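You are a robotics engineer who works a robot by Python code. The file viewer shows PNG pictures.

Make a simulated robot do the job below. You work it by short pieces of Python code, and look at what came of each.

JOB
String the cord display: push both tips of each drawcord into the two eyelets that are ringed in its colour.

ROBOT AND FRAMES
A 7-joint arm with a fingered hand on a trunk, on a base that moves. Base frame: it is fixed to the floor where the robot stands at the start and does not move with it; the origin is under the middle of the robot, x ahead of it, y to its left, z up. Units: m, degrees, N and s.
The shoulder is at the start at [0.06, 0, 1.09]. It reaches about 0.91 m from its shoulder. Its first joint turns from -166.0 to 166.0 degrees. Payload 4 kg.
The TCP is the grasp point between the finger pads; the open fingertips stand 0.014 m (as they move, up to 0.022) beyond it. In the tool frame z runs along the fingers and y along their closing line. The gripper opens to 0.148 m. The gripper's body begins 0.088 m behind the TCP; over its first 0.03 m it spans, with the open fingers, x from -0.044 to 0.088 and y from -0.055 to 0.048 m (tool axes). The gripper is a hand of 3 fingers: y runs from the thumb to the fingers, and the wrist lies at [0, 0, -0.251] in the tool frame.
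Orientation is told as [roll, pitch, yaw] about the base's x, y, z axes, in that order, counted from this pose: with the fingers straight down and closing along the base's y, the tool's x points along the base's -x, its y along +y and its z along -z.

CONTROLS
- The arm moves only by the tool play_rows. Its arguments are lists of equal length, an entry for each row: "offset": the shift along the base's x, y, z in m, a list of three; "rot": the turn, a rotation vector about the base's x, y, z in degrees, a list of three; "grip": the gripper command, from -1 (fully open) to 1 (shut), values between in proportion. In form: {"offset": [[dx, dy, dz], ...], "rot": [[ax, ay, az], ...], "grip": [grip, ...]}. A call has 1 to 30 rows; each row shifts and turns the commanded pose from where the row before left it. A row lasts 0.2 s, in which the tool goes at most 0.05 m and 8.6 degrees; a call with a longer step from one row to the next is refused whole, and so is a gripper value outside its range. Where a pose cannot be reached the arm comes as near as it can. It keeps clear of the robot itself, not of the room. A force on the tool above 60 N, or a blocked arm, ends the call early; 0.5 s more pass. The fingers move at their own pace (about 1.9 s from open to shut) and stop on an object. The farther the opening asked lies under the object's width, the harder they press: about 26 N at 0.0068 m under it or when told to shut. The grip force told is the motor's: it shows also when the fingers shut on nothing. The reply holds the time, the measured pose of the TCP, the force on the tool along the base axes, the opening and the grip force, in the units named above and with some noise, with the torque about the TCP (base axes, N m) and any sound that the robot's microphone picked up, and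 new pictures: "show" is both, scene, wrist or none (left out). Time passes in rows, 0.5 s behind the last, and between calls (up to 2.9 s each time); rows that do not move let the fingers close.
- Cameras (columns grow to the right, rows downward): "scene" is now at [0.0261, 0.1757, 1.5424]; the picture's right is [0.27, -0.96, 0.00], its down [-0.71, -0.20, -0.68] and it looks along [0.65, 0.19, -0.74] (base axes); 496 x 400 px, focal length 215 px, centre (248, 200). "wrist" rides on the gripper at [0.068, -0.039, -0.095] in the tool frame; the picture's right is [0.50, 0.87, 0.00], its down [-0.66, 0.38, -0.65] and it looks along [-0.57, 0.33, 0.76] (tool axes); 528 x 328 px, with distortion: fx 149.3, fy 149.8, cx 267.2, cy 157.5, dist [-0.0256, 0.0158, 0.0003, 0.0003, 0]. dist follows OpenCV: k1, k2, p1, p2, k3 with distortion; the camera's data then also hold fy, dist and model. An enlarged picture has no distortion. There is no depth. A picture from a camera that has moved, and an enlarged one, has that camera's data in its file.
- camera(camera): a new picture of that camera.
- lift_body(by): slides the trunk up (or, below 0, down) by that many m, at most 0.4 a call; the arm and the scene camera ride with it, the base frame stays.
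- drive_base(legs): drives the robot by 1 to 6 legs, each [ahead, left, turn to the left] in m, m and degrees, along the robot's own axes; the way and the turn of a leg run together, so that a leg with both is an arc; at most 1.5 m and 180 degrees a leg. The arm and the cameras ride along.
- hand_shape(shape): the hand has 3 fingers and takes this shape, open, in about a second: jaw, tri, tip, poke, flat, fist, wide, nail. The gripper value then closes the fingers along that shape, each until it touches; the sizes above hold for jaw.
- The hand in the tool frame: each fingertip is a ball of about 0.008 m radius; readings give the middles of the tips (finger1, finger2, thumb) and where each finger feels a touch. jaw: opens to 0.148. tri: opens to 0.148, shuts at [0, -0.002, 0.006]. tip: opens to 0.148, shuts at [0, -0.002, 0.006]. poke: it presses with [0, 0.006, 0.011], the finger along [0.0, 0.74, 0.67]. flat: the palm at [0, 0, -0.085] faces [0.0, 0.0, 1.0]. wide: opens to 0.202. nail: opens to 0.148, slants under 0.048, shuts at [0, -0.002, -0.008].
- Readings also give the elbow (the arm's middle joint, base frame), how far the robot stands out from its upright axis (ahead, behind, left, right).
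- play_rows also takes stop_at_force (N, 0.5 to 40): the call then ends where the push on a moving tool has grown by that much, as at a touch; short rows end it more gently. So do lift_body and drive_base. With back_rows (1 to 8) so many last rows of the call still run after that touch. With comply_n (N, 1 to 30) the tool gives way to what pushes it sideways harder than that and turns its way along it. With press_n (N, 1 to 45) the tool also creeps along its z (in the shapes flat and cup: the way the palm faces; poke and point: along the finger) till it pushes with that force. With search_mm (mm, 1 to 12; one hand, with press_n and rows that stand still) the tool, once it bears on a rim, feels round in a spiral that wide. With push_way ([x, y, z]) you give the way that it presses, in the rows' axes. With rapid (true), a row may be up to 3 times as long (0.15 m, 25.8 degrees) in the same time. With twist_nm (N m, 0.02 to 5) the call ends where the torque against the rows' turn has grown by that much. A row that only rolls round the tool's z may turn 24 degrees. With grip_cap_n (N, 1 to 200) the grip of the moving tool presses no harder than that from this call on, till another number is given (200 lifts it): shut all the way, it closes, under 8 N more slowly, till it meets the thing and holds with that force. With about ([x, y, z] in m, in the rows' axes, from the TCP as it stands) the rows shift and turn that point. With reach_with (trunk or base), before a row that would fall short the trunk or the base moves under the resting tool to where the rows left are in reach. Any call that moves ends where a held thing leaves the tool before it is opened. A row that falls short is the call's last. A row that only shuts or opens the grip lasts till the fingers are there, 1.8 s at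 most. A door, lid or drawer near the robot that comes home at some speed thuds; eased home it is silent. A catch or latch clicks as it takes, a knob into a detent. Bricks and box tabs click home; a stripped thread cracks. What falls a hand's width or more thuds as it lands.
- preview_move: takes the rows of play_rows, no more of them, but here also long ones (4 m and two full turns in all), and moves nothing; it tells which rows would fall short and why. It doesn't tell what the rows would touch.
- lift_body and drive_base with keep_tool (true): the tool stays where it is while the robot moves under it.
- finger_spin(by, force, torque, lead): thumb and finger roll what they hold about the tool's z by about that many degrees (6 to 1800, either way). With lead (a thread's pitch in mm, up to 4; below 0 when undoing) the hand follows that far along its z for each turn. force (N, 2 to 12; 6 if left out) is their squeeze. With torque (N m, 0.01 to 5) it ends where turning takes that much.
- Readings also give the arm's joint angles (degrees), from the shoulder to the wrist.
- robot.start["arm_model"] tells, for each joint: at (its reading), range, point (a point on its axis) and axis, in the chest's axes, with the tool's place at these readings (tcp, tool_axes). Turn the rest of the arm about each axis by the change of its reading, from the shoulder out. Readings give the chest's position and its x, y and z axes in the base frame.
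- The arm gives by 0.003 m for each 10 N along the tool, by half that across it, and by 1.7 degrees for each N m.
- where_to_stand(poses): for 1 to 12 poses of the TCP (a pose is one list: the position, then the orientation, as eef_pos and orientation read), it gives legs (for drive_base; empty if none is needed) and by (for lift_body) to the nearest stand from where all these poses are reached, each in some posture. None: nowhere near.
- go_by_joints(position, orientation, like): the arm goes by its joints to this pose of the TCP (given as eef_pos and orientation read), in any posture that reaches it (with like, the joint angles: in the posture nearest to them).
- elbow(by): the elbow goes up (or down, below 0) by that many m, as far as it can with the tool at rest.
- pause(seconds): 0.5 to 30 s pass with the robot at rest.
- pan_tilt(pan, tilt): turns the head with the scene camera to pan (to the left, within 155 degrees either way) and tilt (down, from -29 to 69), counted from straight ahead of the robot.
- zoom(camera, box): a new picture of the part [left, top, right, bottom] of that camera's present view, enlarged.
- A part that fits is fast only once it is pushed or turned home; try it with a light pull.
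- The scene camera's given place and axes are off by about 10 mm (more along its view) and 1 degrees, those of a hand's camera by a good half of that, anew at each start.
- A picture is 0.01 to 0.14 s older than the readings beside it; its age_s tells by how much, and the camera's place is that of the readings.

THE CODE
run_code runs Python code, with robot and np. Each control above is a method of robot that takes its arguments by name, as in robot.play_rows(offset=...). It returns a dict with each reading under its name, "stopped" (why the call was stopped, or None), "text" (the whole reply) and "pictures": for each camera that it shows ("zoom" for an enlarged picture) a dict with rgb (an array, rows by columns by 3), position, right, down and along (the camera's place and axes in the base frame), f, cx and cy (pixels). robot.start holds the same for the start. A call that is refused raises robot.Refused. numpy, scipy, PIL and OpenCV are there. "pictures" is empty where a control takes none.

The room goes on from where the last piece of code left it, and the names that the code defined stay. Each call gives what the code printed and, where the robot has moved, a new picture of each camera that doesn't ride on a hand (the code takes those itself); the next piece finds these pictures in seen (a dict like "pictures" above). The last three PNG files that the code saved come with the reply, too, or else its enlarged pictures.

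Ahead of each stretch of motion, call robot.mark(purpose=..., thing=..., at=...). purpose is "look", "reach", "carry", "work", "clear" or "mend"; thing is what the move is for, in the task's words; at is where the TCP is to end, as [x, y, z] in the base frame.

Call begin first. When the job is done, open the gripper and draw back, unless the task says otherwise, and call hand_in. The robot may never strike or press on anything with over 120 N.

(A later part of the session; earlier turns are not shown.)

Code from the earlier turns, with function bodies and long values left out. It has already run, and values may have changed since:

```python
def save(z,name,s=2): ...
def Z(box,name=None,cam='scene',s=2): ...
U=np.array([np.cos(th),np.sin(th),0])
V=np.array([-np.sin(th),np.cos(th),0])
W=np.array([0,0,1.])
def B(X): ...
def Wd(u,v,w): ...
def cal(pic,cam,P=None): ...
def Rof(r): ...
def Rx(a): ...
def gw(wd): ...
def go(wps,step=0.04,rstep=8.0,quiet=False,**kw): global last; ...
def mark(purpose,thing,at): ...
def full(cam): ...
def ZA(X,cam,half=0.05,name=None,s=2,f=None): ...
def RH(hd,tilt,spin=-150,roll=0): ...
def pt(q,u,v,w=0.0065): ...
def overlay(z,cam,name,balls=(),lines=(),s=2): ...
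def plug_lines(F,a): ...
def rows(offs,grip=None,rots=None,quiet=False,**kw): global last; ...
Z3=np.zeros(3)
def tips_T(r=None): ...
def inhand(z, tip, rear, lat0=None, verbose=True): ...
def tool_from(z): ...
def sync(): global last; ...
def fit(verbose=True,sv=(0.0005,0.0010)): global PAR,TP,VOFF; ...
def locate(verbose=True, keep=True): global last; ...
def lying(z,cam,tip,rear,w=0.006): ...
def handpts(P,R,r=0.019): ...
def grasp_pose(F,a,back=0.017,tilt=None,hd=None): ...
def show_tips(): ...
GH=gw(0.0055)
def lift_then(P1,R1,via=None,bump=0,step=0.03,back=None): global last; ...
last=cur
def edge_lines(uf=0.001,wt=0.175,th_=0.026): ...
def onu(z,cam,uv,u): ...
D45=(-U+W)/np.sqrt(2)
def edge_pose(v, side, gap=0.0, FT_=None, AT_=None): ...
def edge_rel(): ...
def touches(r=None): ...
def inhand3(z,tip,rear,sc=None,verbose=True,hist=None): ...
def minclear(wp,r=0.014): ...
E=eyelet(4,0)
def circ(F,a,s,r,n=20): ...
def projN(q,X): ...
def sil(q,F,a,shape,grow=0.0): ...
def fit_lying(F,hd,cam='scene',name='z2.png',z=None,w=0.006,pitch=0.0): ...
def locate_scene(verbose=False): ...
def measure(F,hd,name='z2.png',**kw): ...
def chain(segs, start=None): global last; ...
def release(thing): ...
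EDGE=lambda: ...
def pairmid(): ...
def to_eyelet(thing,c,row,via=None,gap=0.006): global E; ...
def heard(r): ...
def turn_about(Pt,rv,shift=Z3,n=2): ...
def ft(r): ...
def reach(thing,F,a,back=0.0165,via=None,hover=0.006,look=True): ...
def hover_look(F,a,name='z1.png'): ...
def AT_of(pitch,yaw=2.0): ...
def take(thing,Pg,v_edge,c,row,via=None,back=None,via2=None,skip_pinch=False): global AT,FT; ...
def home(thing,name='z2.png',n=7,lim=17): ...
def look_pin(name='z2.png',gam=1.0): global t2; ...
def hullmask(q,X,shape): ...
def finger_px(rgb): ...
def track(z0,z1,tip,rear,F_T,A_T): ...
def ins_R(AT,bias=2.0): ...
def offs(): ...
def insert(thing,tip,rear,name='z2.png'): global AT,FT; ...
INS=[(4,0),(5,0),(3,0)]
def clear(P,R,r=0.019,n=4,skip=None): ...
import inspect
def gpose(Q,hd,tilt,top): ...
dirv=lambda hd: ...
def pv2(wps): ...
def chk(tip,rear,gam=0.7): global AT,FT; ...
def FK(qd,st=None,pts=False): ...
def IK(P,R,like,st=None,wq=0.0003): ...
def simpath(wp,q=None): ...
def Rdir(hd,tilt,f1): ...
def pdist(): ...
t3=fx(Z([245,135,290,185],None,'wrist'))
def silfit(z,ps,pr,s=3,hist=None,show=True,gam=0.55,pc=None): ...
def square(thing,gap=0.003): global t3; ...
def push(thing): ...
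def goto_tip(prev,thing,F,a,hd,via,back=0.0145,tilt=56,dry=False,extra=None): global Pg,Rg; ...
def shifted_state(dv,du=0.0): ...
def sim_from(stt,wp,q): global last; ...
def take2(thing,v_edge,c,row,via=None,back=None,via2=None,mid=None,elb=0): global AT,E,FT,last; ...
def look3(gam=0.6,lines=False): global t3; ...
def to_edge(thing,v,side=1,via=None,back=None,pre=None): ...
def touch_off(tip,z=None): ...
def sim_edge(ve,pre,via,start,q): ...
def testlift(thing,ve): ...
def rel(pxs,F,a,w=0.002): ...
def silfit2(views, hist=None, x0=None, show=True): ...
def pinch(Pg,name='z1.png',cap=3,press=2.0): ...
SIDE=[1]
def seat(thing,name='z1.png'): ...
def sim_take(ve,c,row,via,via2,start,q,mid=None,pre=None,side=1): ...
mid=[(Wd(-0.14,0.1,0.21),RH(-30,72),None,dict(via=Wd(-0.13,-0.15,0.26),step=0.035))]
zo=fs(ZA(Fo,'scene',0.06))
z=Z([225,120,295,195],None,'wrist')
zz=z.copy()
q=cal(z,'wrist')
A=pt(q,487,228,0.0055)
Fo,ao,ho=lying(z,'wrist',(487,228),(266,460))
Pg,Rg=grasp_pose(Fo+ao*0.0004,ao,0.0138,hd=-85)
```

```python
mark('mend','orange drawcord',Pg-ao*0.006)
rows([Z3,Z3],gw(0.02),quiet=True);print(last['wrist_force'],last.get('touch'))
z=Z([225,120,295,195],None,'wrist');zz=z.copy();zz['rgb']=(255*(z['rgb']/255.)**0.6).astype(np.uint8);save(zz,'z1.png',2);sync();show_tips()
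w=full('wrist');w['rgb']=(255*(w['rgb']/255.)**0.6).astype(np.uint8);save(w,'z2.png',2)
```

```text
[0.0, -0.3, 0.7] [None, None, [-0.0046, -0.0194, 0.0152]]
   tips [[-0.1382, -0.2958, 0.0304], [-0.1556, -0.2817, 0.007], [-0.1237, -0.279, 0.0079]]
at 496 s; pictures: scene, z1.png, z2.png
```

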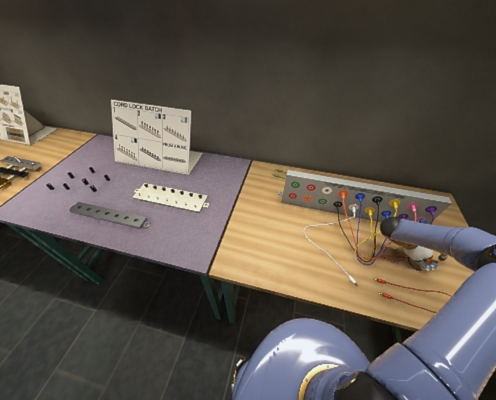

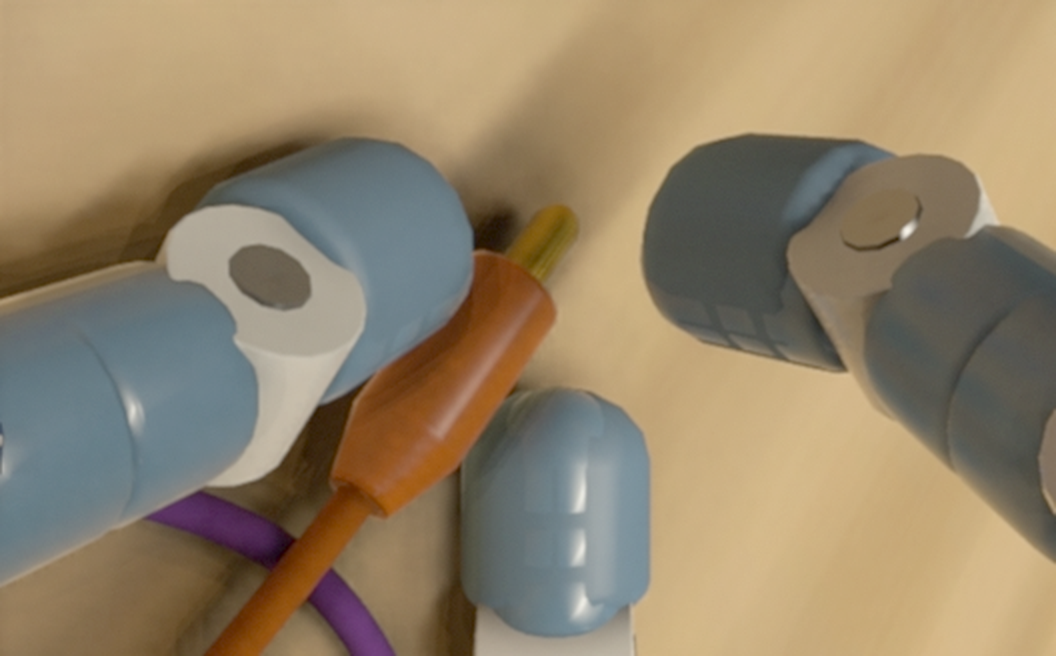

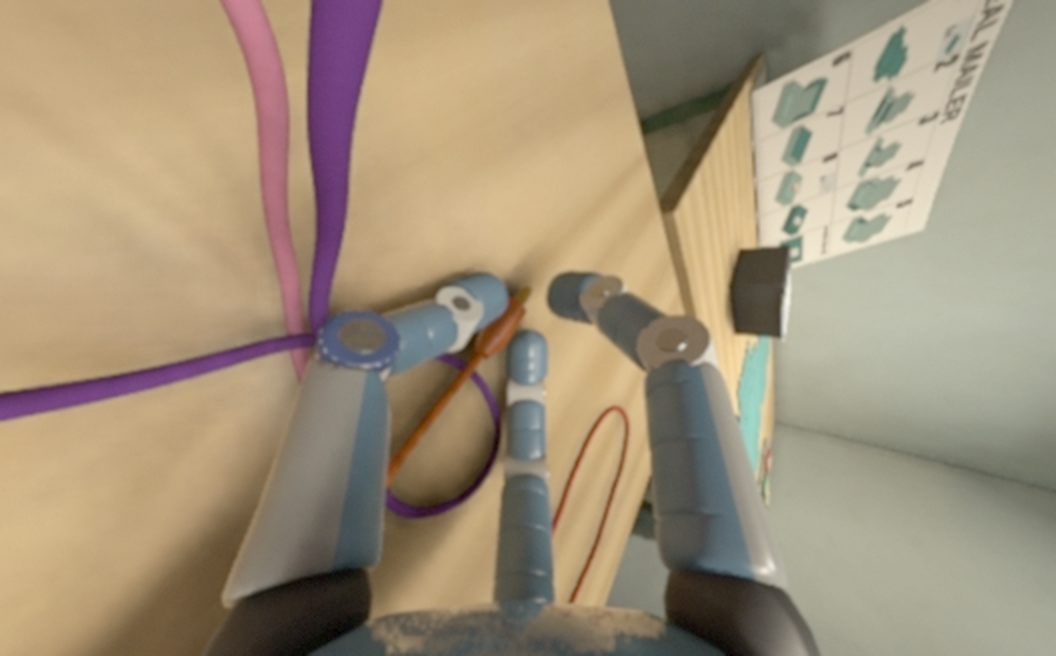

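```python
Fo,ao,ho=lying(z,'wrist',(552,231),(357,500))
Pg,Rg=grasp_pose(Fo,ao,0.0145,hd=-85);mark('reach','orange drawcord',Pg);print(B(Pg)-B(last['eef_pos']))
print(pinch(Pg,press=2.6))
```

```text
F [-0.1388 -0.2889  0.006 ] hd -86.3 len 0.037
[0.00015845 0.00674735 0.00020631]
t 1.7 f0 1.0 pinch dist 0.0233 h 0.0108 [True, True] top touch False gf 2.9 w 0.0104 Fz 0.3 None
   tips [[-0.1402, -0.2836, 0.0246], [-0.1526, -0.2785, 0.0107], [-0.1294, -0.2753, 0.0106]]
True
at 499 s; pictures: scene, z1.png
```

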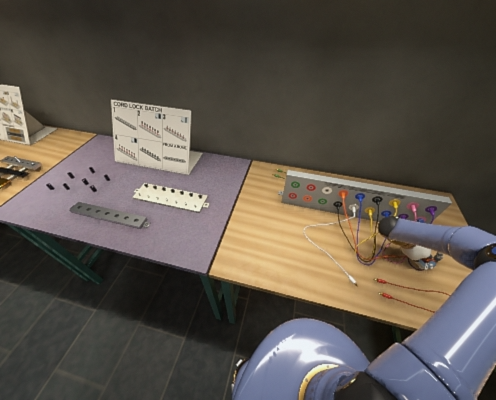

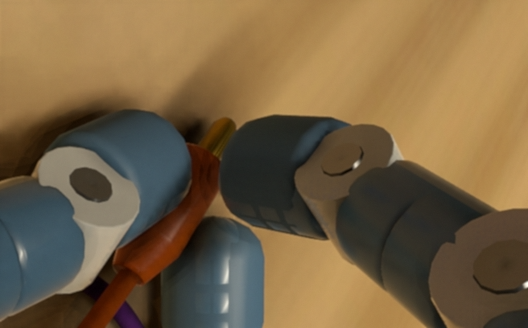

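```python
SIDE[0]=-1
wp,Pe=to_edge('orange drawcord',-0.185,side=-1,via=Wd(-0.15,-0.25,0.23),back=-U*0.003);qs=simpath(wp);print(pv2(wp+[(Pe-D45*0.017,None,None)]),len(wp),qs[::3],qs[-1],minclear(wp))
print({k:B(x[0]).round(3).tolist() for k,x in handpts(*edge_pose(-0.185,-1,-0.009),0.016).items()})
```

```text
every row is in reach 12 [[ 44.  69.  39.  89.  67. -75.  15.]
 [ 48.  60.  44.  98.  66. -75.  23.]
 [ 51.  52.  50. 102.  66. -74.  32.]
 [ 45.  54.  52.  95.  64. -76.  42.]] [ 39.  59.  51.  88.  59. -78.  49.] [('cam-71', 0.02), ('cam-71', 0.022), ('cam', 0.063), ('cam', 0.071), ('cam', 0.084), ('thpip', 0.089), ('thpip', 0.08), ('thpip', 0.071), ('thdip', 0.057), ('thdip', 0.041), ('thtip', 0.025), ('f2tip', 0.009)]
{'f1tip': [-0.012, -0.198, 0.184], 'f1dip': [-0.028, -0.193, 0.2], 'f1pip': [-0.048, -0.175, 0.22], 'f2tip': [-0.008, -0.184, 0.159], 'f2dip': [-0.019, -0.166, 0.152], 'f2pip': [-0.036, -0.136, 0.153], 'thtip': [0.013, -0.184, 0.18], 'thdip': [0.02, -0.166, 0.191], 'thpip': [0.019, -0.136, 0.208], 'cam': [-0.02, -0.122, 0.293], 'palm': [-0.049, -0.093, 0.221], 'wrist': [-0.105, 0.023, 0.277]}
at 499 s; pictures: scene
```

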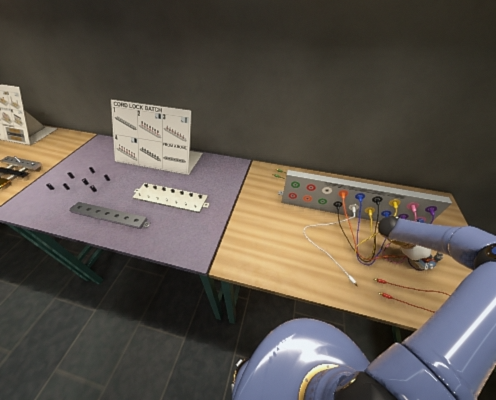

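```python
print(take2('orange drawcord',-0.185,1,0,via=Wd(-0.15,-0.25,0.23),back=-U*0.003,via2=Wd(-0.13,0.186,0.1),mid=mid))
zs=Z([260,160,496,330],None);save(zs,'z3.png',2)
```

```text
at edge 502.4 [38.0, 58.7, 50.0, 88.4, 59.3, -77.7, 50.7] None 2.0
edge lat,up 0.0032 0.0162 dist 0.0233
touch lat,up -0.0012 0.0088 F 4.6
pressed lat,up -0.0022 -0.0009 F [-2.0, 0.1, 5.0] None
seated [True, True, True] 6.1 None
at eyelet 510.2 [14.9, 64.0, 33.1, 118.7, 7.5, -75.5, 29.3] None 6.2
ok
at 510 s; pictures: scene, z1.png, z2.png, z3.png
```

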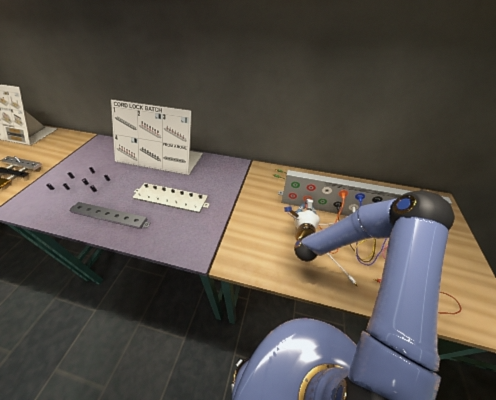

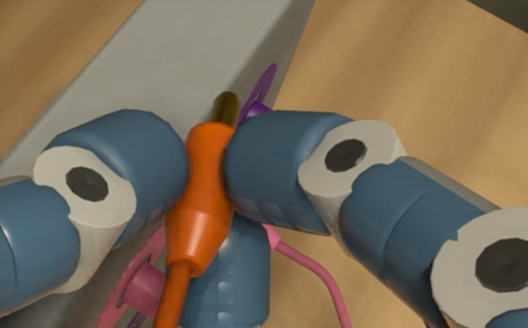

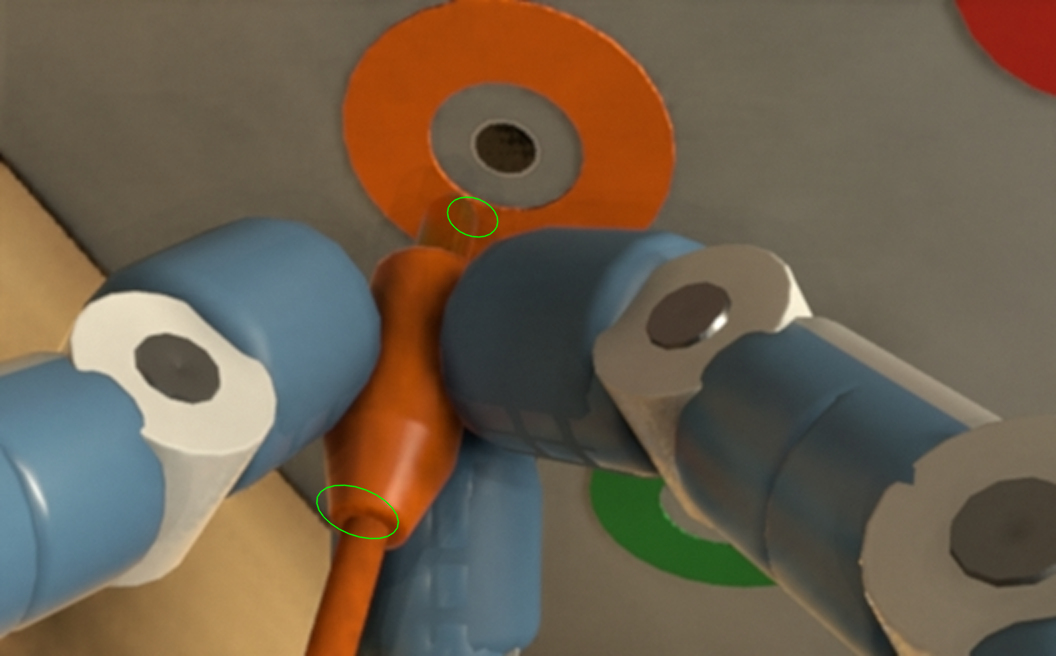

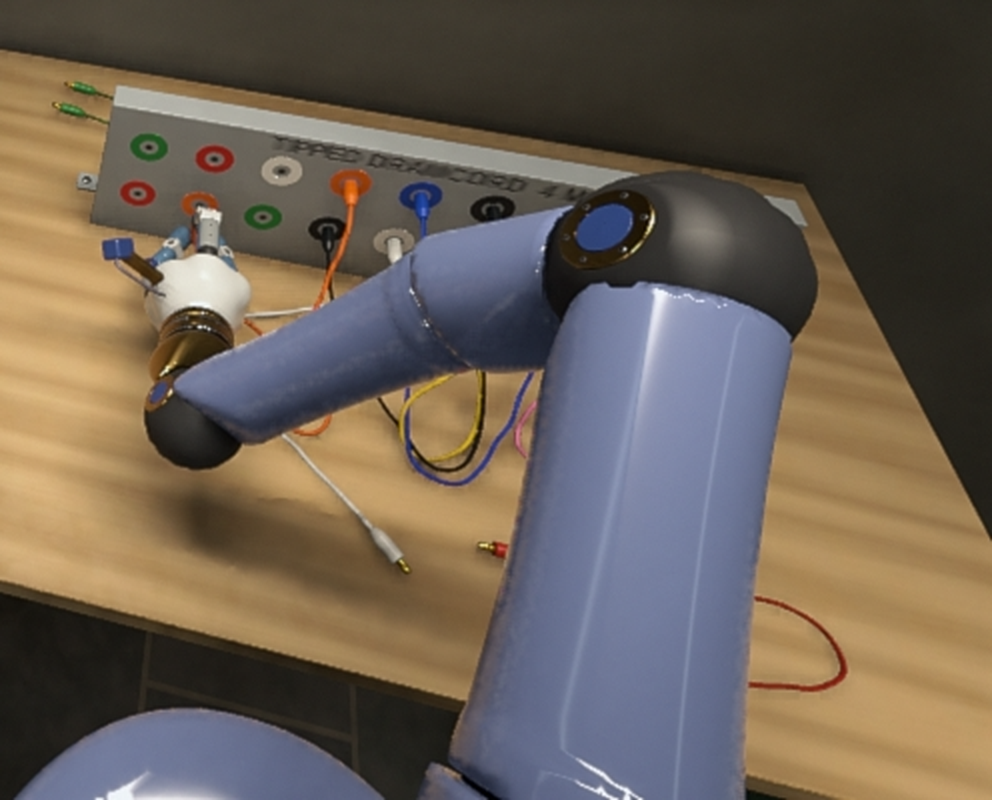

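```python
chk((450,218),(367,528),gam=0.9)
```

```text
FT [ 0.0042 -0.0007  0.0182] AT [0.258 0.067 0.964] pitch 75.1 yaw 4.0 tips [[-0.0106, -0.0021, 0.0123], [-0.0157, -0.0116, -0.0023], [-0.0131, 0.0089, -0.006]] res [-0.   1.3  0.2 -1.7 -0.3 -1.8 -0.3  1.5]
off [-8.9  1.4 -3.4] hd 4.0 pitch -0.1
hand at home {'f1tip': 0.001, 'thtip': 0.004, 'f2tip': 0.006, 'f1dip': 0.012, 'thdip': 0.02} el 12.6 palm h 0.085
at 510 s; pictures: z2.png
```

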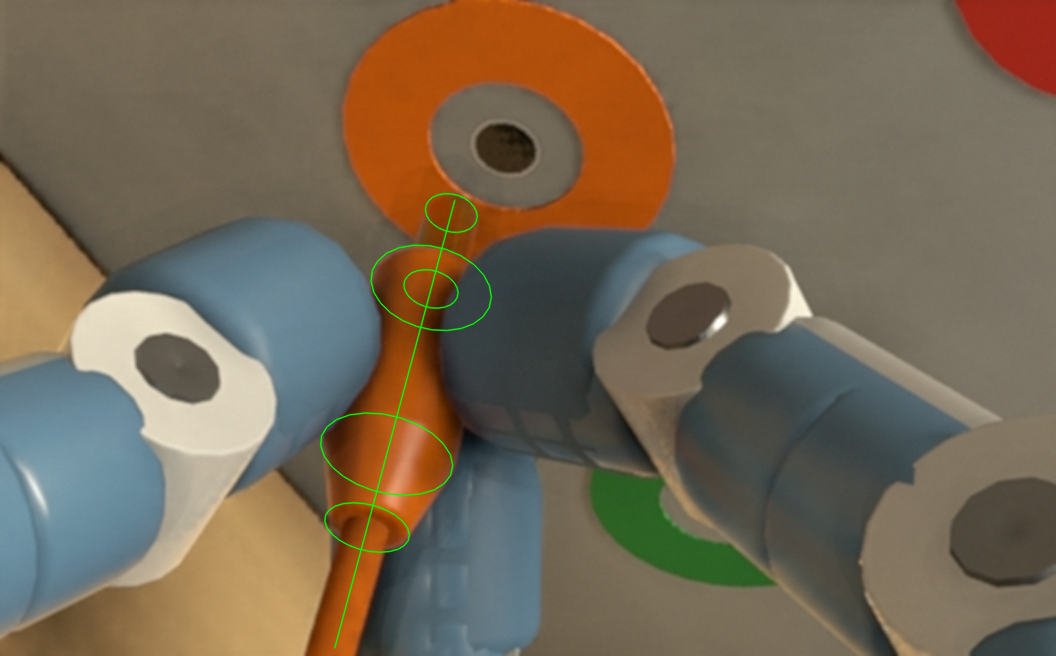

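```python
exec(inspect.getsource(home).replace("(-f+3)/1950","(-f+4.5)/1950"))
print(insert('orange drawcord',(452,219),(369,528)))
```

```text
FT [ 0.0042 -0.0005  0.0182] AT [0.255 0.07  0.964] pitch 75.2 yaw 3.8 tips [[-0.0106, -0.002, 0.0121], [-0.0157, -0.0115, -0.0024], [-0.0131, 0.009, -0.0061]] res [ 0.   1.   0.1 -1.3 -0.3 -2.  -0.3  1.7]
off [-8.8  1.2 -3.3] hd 3.7 pitch -0.2
tracked [[452, 219], [369, 528]]
off [-2.7 -1.   1.1] hd 0.1 pitch 2.1
stage1 (array([-3.1, -1.1, -1.2]), array([ 0.02,  0.01, -0.01])) False off [ 7.1  0.1 -0.8] hd 0.1 pitch 2.0
home (array([-12.2,  -3.8,   1.1]), array([-0.03,  0.02, -0.02])) ['heard: snap'] False gf 16.1
pull 3.7 [] None
virtual depth 0.0142
True
at 516 s; pictures: scene, z1.png, z2.png
```

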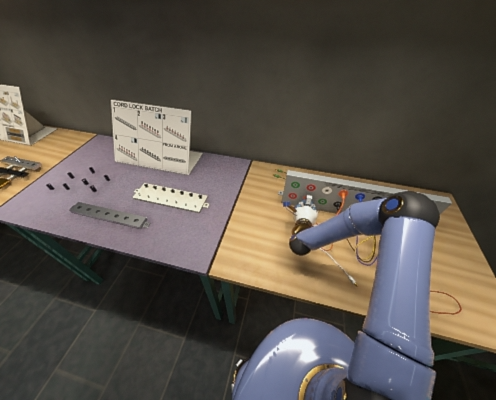

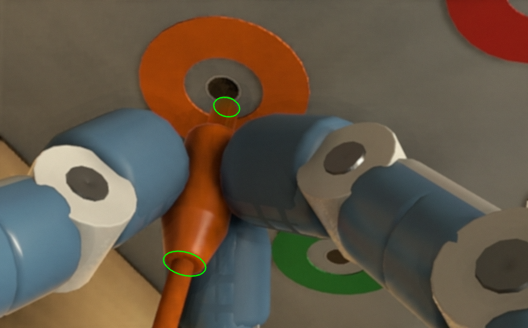

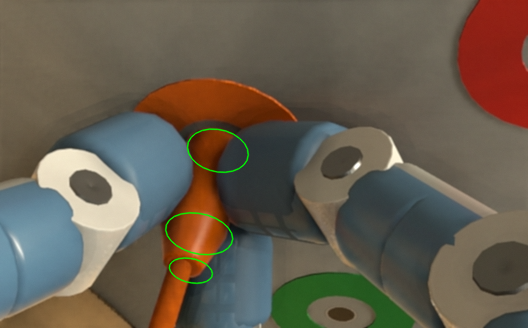

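```python
INS.append((1,0));SIDE[0]=1
zs=Z([370,225,480,305],None)
Fr,ar,hr=lying(zs,'scene',(40,534),(150,561));Fr2,ar2,hr2=lying(zs,'scene',(86,658),(202,699))
ex=[(Wd(-0.25,-0.08,0.15),RH(70,62),None,dict(via=Wd(-0.15,0.17,0.24),step=0.04))]
goto_tip('orange drawcord','red drawcord',Fr,ar,hr,None,extra=ex,back=0.0138,dry=True)
P0=np.array(last['eef_pos']);st=(P0-U*0.04+W*0.014,Rof(last));qq=simpath([(st[0],None)]+chain(ex+[(Pg,Rg,None,{})],start=st));print(qq[::3]);q=qq[-1]
mid=[(Wd(-0.14,0.2,0.2),RH(25,72),None,dict(via=Wd(-0.12,0.03,0.25),step=0.035))]
qs=sim_take(0.0,0,0,Wd(-0.22,-0.06,0.24),Wd(-0.12,0.248,0.09),(Pg,Rg),q,mid=mid)
```

```text
F [-0.2675 -0.0783  0.006 ] hd 89.3 len 0.0387
F [-0.3127 -0.0883  0.006 ] hd 83.0 len 0.0385
every row is in reach 17 [('f1tip', 0.056), ('f1tip', 0.075), ('f1tip', 0.096)] [  55.   64.   14.   80. -156.  -81.   92.]
[[  13.   63.   34.  122.   12.  -83.   29.]
 [  32.   40.   34.  140.  -15.  -62.   37.]
 [  60.   31.   34.  137.  -76.  -47.   70.]
 [  64.   37.   23.  115. -123.  -64.   95.]
 [  61.   50.   17.   93. -143.  -79.   98.]
 [  57.   61.   15.   83. -153.  -80.   93.]]
0.0 13 18 edge [  45.   63.   33.   63. -140.  -69.   78.] end [ 12.  69.  41. 115.  13. -79.  21.] max j6 -36.0 lim [97. 49. 92.  4.  8. 34. 80.] [('f2tip', 0.028), ('f2tip', 0.031), ('f1tip', 0.045)] {'f2tip': -0.001, 'thtip': -0.0, 'f2dip': 0.009, 'f1tip': 0.01, 'thdip': 0.01, 'thpip-51': 0.01, 'thdip-41': 0.014}
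at 516 s; pictures: scene, 1367_zoom.png
```

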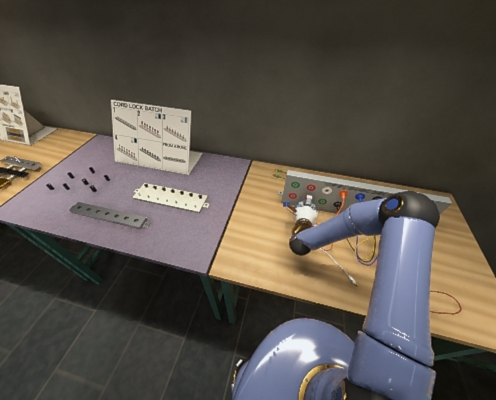

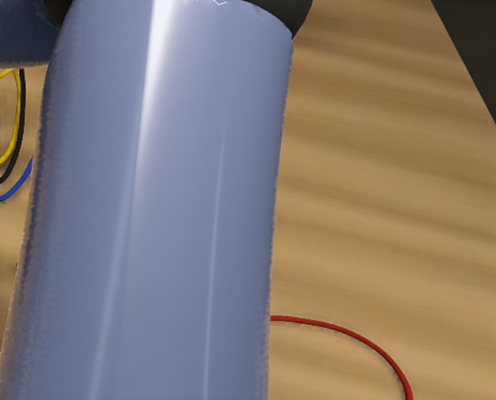

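```python
Pg,Rg=grasp_pose(Fr,ar,0.0138,hd=hr-2)
wp=chain(ex+[(Pg+W*0.022,Rg,gw(0.022),dict(step=0.035))],start=st)
go(release('orange drawcord'),quiet=True);mark('reach','red drawcord',Pg)
r=go(wp,rstep=8.5);z=hover_look(Fr,ar)
fs=locate_scene();zs=fs(ZA(Fr,'scene',0.05));overlay(zs,'scene','z2.png',lines=plug_lines(Fr,ar))
Z([260,160,496,330],'z3.png');
```

```text
t 520.5 B [-0.2659 -0.0922  0.0409] ori [ 36.9  45.8 -15.8] F [-0.2, 0.0, -0.1] T [0.0, 0.01, 0.03] w 0.0202 gf 0.1 stop None
    fingertips: [[0.0168, 0.0101, 0.0066], [-0.0162, 0.0104, 0.0053], [-0.0004, -0.0187, 0.0055]]
    joint angles: [49.9, 61.0, 5.3, 82.3, -147.3, -82.7, 87.9]
    joints allow a turn about the tool's z of: [100.0, -270.0]
   tips [[-0.265, -0.0756, 0.0523], [-0.2491, -0.0933, 0.0294], [-0.2822, -0.0919, 0.0285]]
at 520 s; pictures: scene, z1.png, z2.png, z3.png
```

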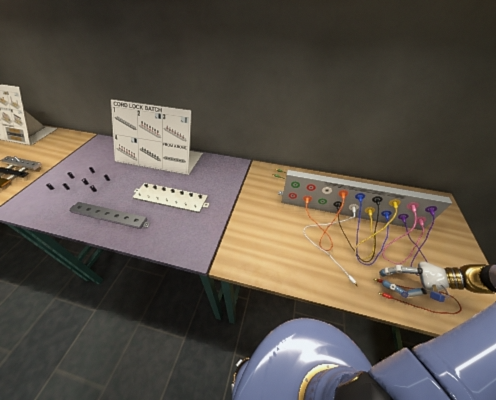

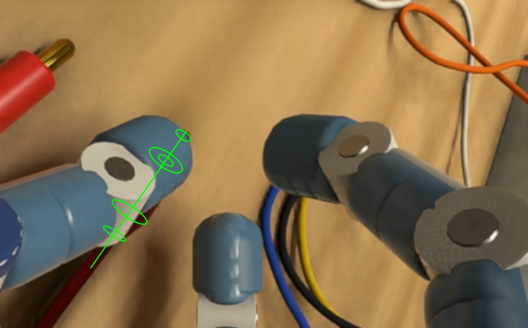

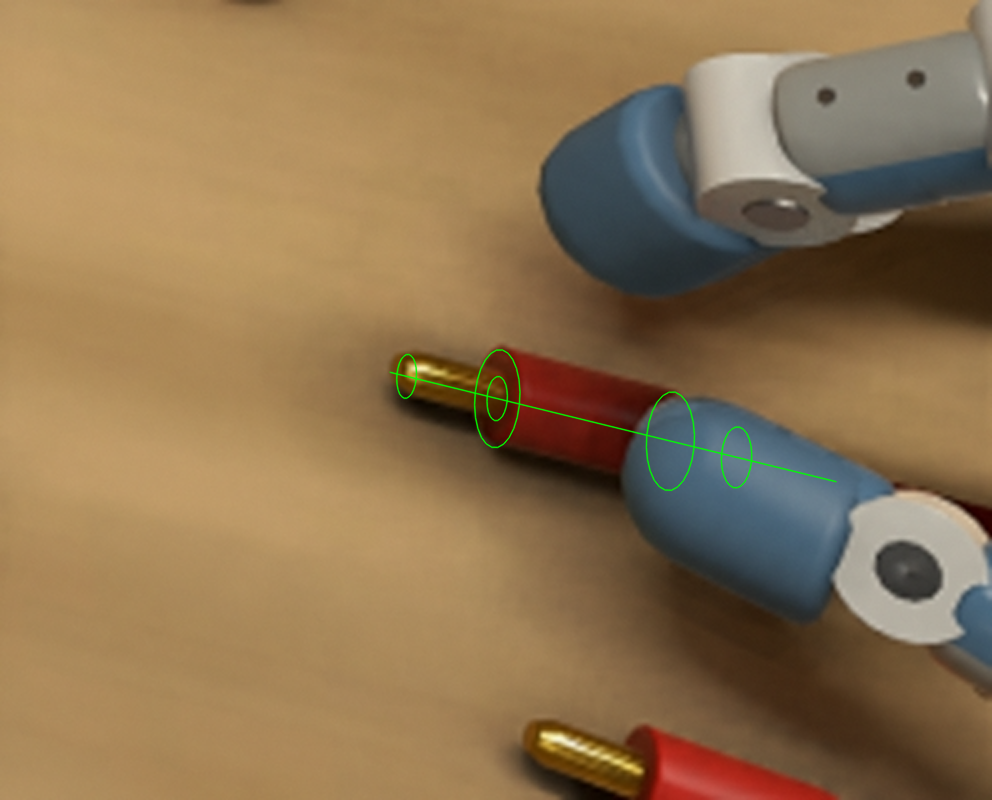

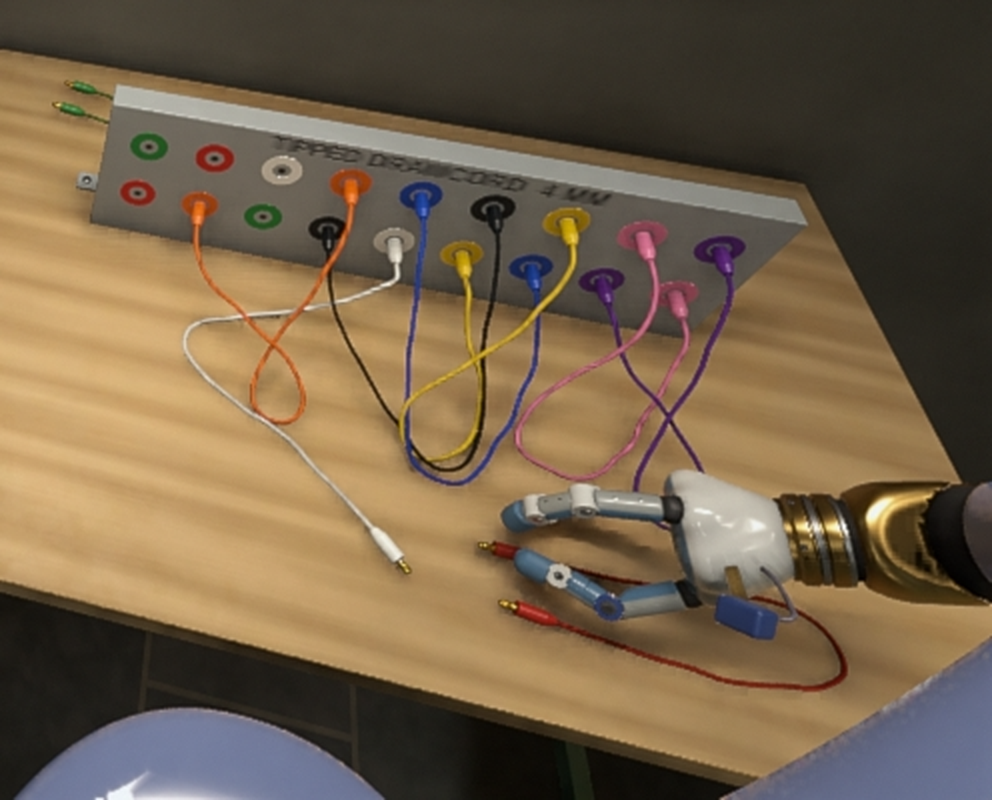

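```python
Pg,Rg=grasp_pose(Fr,ar,0.0143,hd=hr-2)
r=go([(Pg+W*0.007,Rg,None,0.008)],quiet=True)
print(pinch(Pg,press=2.4))
```

```text
t 1.7 f0 1.3 pinch dist 0.0232 h 0.01 [True, True] top touch False gf 2.9 w 0.0069 Fz -0.4 None
   tips [[-0.2676, -0.0858, 0.021], [-0.2562, -0.09, 0.0102], [-0.2794, -0.091, 0.0097]]
True
at 524 s; pictures: scene, z1.png
```

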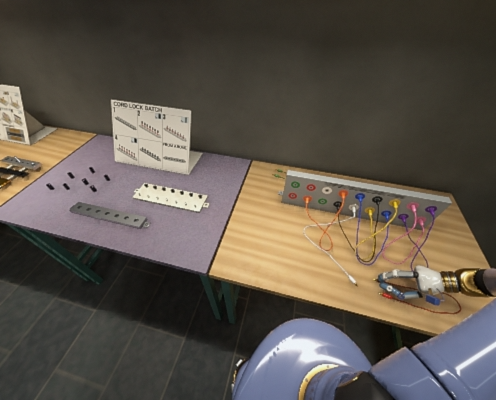

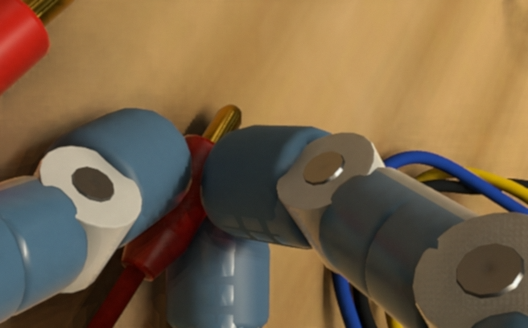

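```python
def reclose(dz=0.0005):
    r=rows([-W*dz,Z3],gw(0.0165),quiet=True);f0=r['wrist_force'][2]
    r=rows([Z3,Z3],GH,grip_cap_n=3,quiet=True);print('f0',f0,pdist(),'w',r['grip_width'],'gf',r['grip_force'],'Fz',r['wrist_force'][2],[t is not None for t in touches()])
    save(Z([235,115,315,185],None,'wrist'),'z1.png',1);sync();show_tips()
reclose()
```

```text
f0 3.3 0.0231 w 0.008 gf 2.6 Fz -0.7 [False, True, True]
   tips [[-0.2671, -0.085, 0.0213], [-0.2569, -0.0904, 0.0103], [-0.2799, -0.0902, 0.0082]]
at 526 s; pictures: scene, z1.png
```

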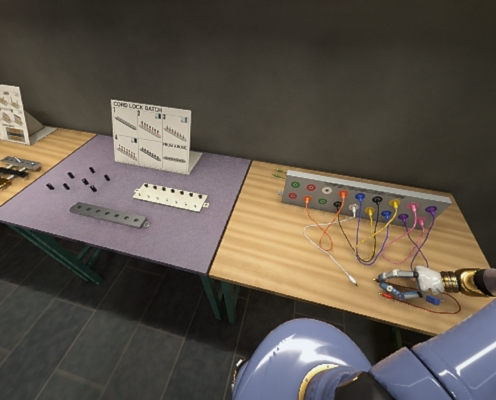

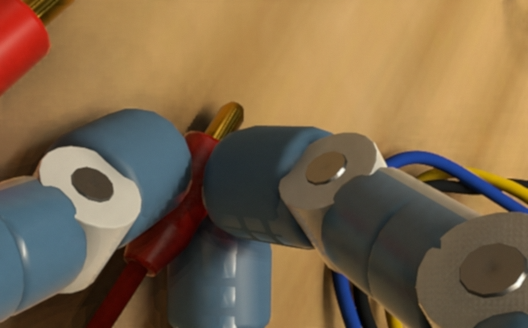

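```python
mid=[(Wd(-0.105,0.2,0.2),RH(28,72),None,dict(via=Wd(-0.09,0.03,0.25),step=0.035))]
qs=sim_take(-0.03,0,0,Wd(-0.22,-0.07,0.24),Wd(-0.1,0.248,0.09),(np.array(last['eef_pos']),Rof(last)),None,mid=mid)
print(take2('red drawcord',-0.03,0,0,via=Wd(-0.22,-0.07,0.24),via2=Wd(-0.1,0.248,0.09),mid=mid))
zs=Z([260,160,496,330],None);save(zs,'z3.png',2)
```

```text
-0.03 13 17 edge [  41.   64.   21.   56. -131.  -77.   76.] end [  5.  64.  33. 115.  16. -77.  29.] max j6 -43.0 lim [112.  54. 108.  11.  17.  32.  85.] [('f2tip', 0.028), ('f2tip', 0.029), ('f2tip', 0.043)] {'f2tip': -0.001, 'thtip': -0.0, 'f2dip': 0.009, 'f1tip': 0.01, 'thdip': 0.01, 'thdip-51': 0.01, 'thpip-51': 0.012}
at edge 529.8 [40.6, 63.8, 19.9, 56.3, -130.2, -77.1, 75.1] None 2.6
edge lat,up 0.0008 0.0143 dist 0.0231
touch lat,up -0.0029 0.0093 F 1.3
pressed lat,up -0.0014 -0.0013 F [0.1, -0.7, 2.1] None
seated [True, True, True] 5.3 None
at eyelet 538.0 [5.0, 64.4, 33.1, 115.0, 15.6, -77.0, 28.9] None 5.4
ok
at 539 s; pictures: scene, z1.png, z2.png, z3.png
```

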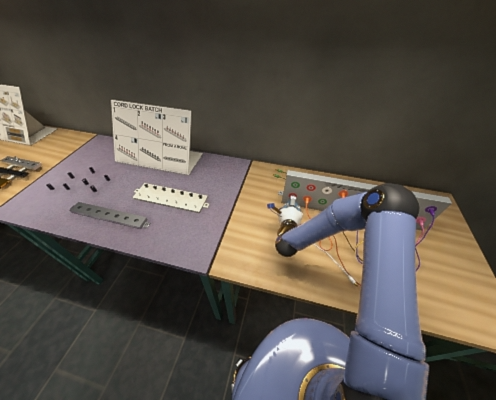

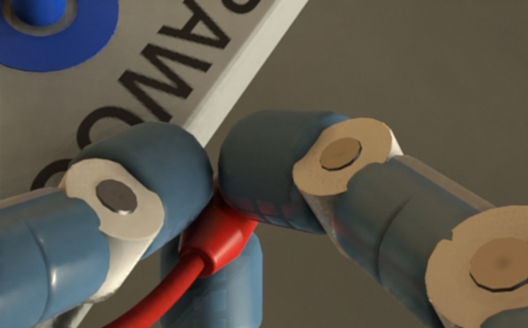

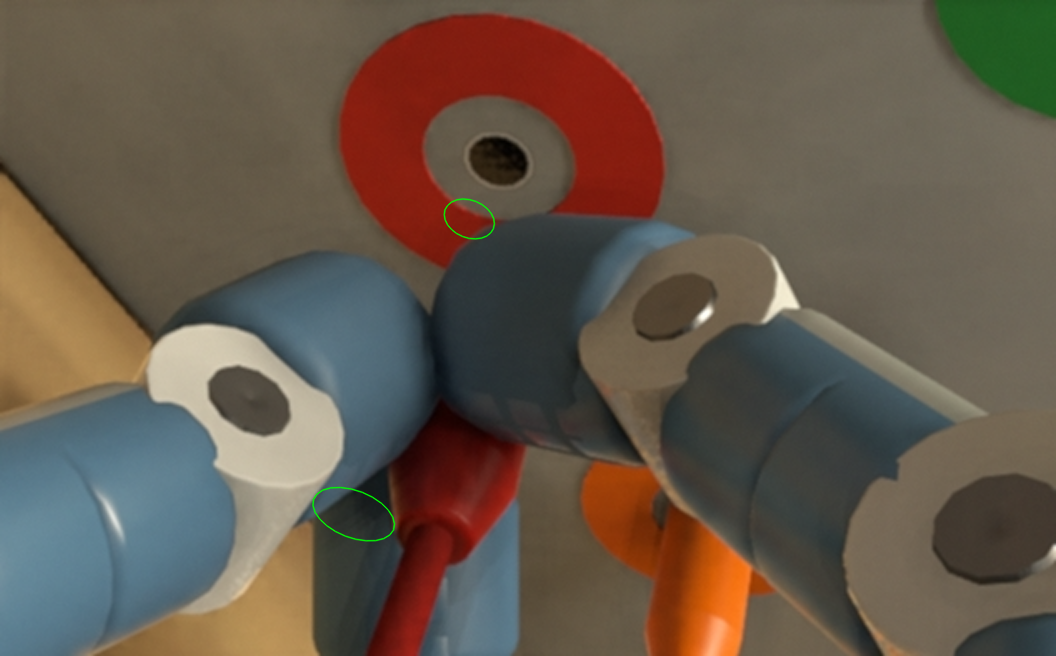

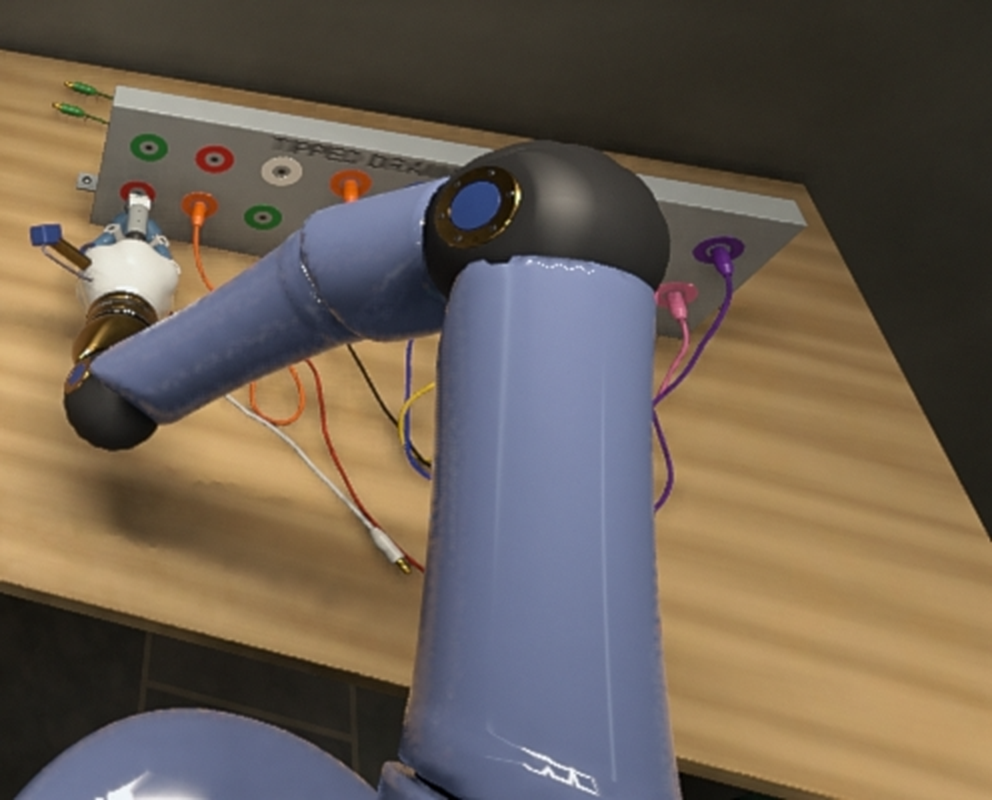

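```python
fs=locate_scene();zc=fs(ZA(E-U*0.02,'scene',0.035));z=zc.copy();z['rgb']=(255*(zc['rgb']/255.)**0.6).astype(np.uint8);save(z,'z1.png',2)
look3(0.5);print(last['fingertips'],last['touch'])
```

```text
[[0.0102, 0.004, 0.0057], [-0.0117, 0.0062, 0.0054], [0.0004, -0.0069, 0.0051]] [[0.0053, 0.0046, 0.0058], [-0.0073, 0.0068, 0.0059], [-0.0002, -0.0012, 0.0038]]
at 539 s; pictures: z1.png, z2.png
```

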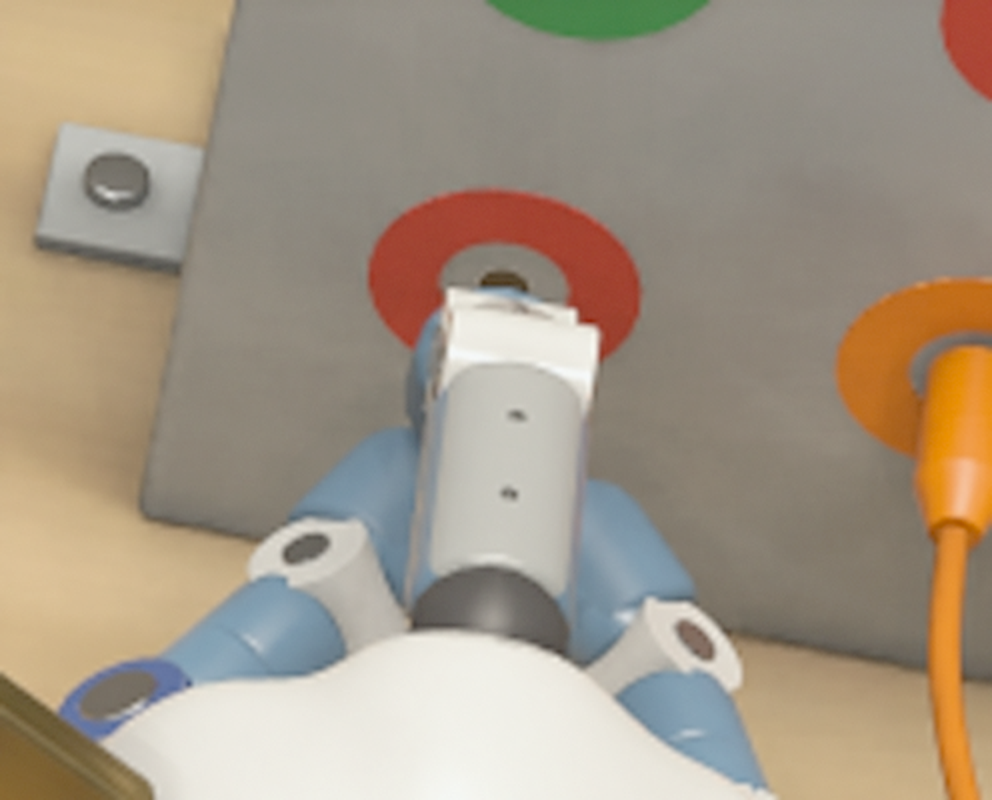

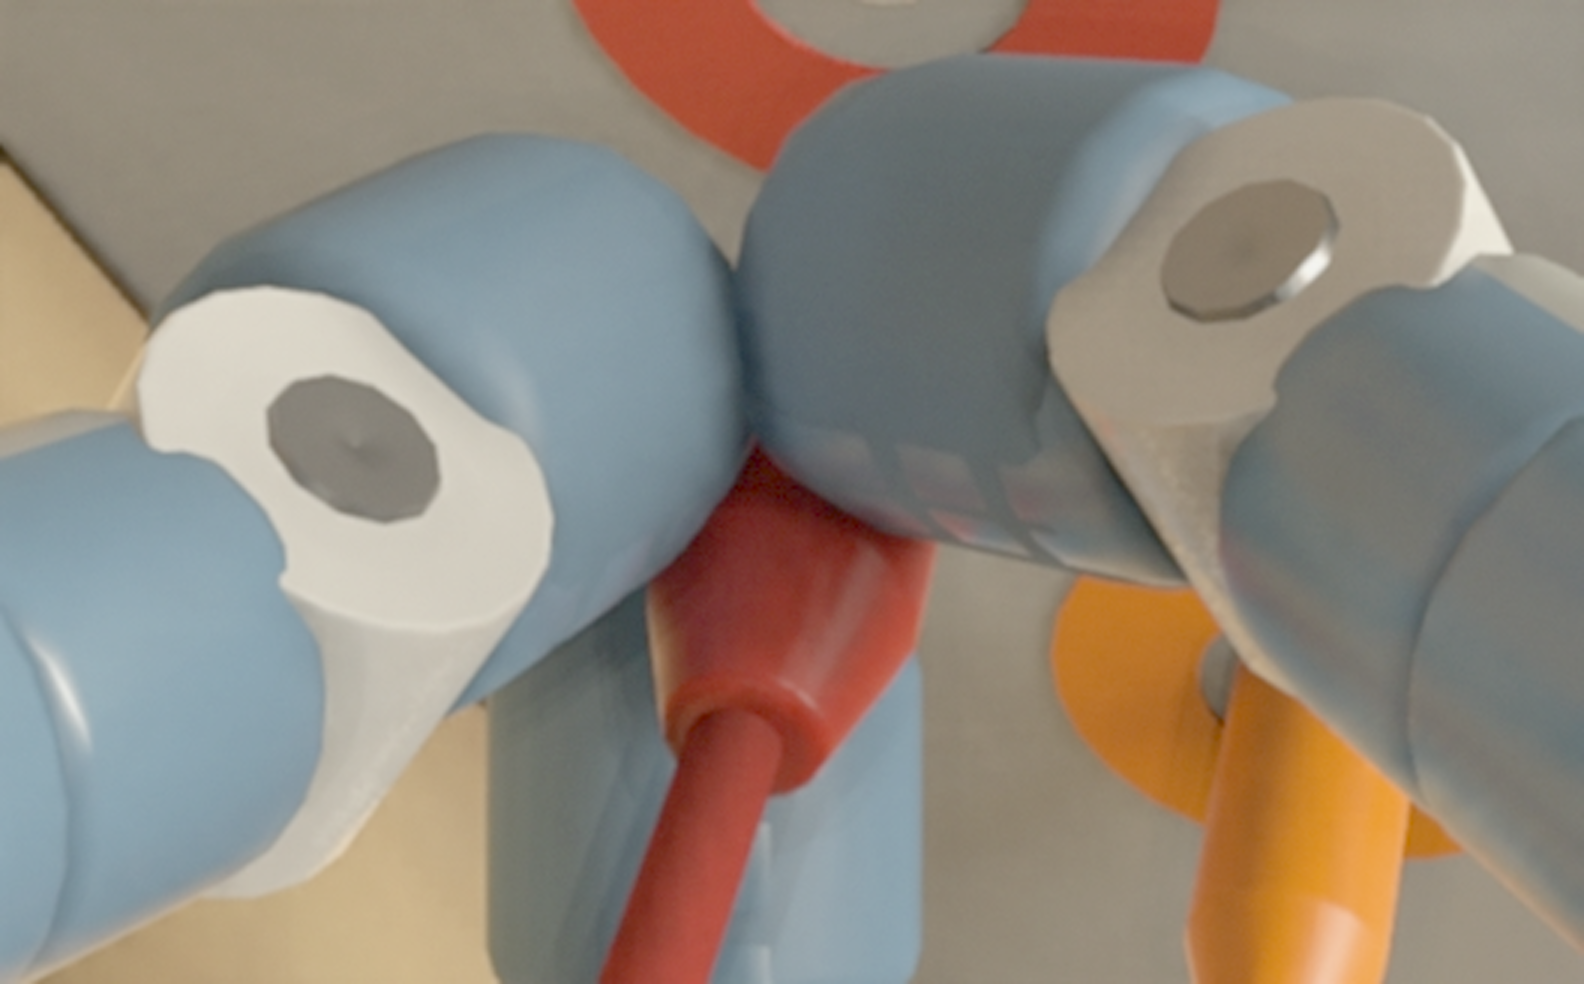

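```python
vw=(t3,'wrist',3,[(648,590),(652,640),(659,690),(666,738),(934,547),(926,600),(916,652),(880,700),(845,740),(815,778)],[(668,718),(700,690),(750,682),(800,703),(828,742),(818,772),(785,795)],[(866,556)],0.00015)
FT,AT=silfit2([vw]);print(offs());H0=last
```

```text
FT [0.001  0.0081 0.0196] pitch,yaw [79.7 -4.5] sd [0.44 0.28 0.32 0.79 0.98 0.33] tips back [-0.0132, -0.0157, -0.0166] res [-0.2 -0.5 -0.   0.4  0.4 -0.8 -1.6 -0.7  0.7  1.   1.   1.4 -0.3 -0.3
  0.   1.5  0.5  1.7 -1.  -1.   1.8 -0.4  0.4  1.3  1.4]
off [-7.9 -8.1 -1.2] hd -4.1 pitch -4.6
at 539 s; pictures: z2.png
```

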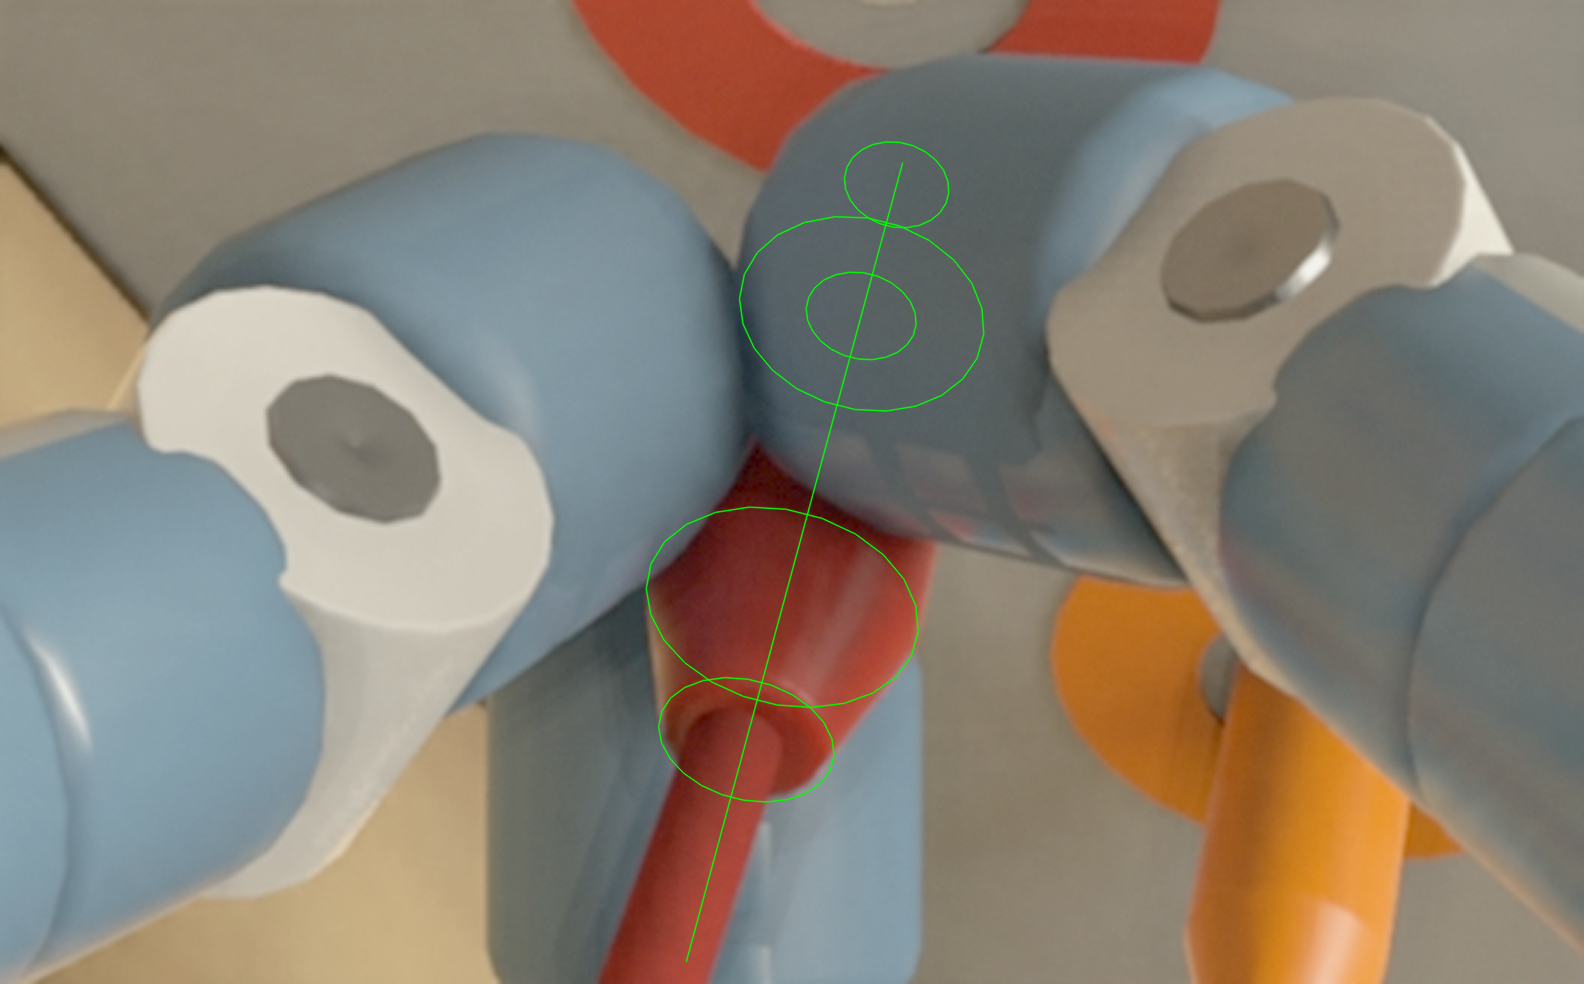

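```python
square('red drawcord',0.0035);print(last['fingertips'],last['touch'])
```

```text
hand at home {'f1tip': 0.004, 'f2tip': 0.006, 'thtip': 0.008, 'f1dip': 0.016, 'f2dip': 0.021}
off [-2.3  0.1 -0.2] hd -0.2 pitch 0.9
[[0.0102, 0.004, 0.0057], [-0.0125, 0.006, 0.0056], [0.0004, -0.0069, 0.0051]] [[0.0059, 0.0049, 0.0061], [-0.0055, 0.0059, 0.0061], [-0.0003, -0.0008, 0.0042]]
at 540 s; pictures: scene, z2.png
```

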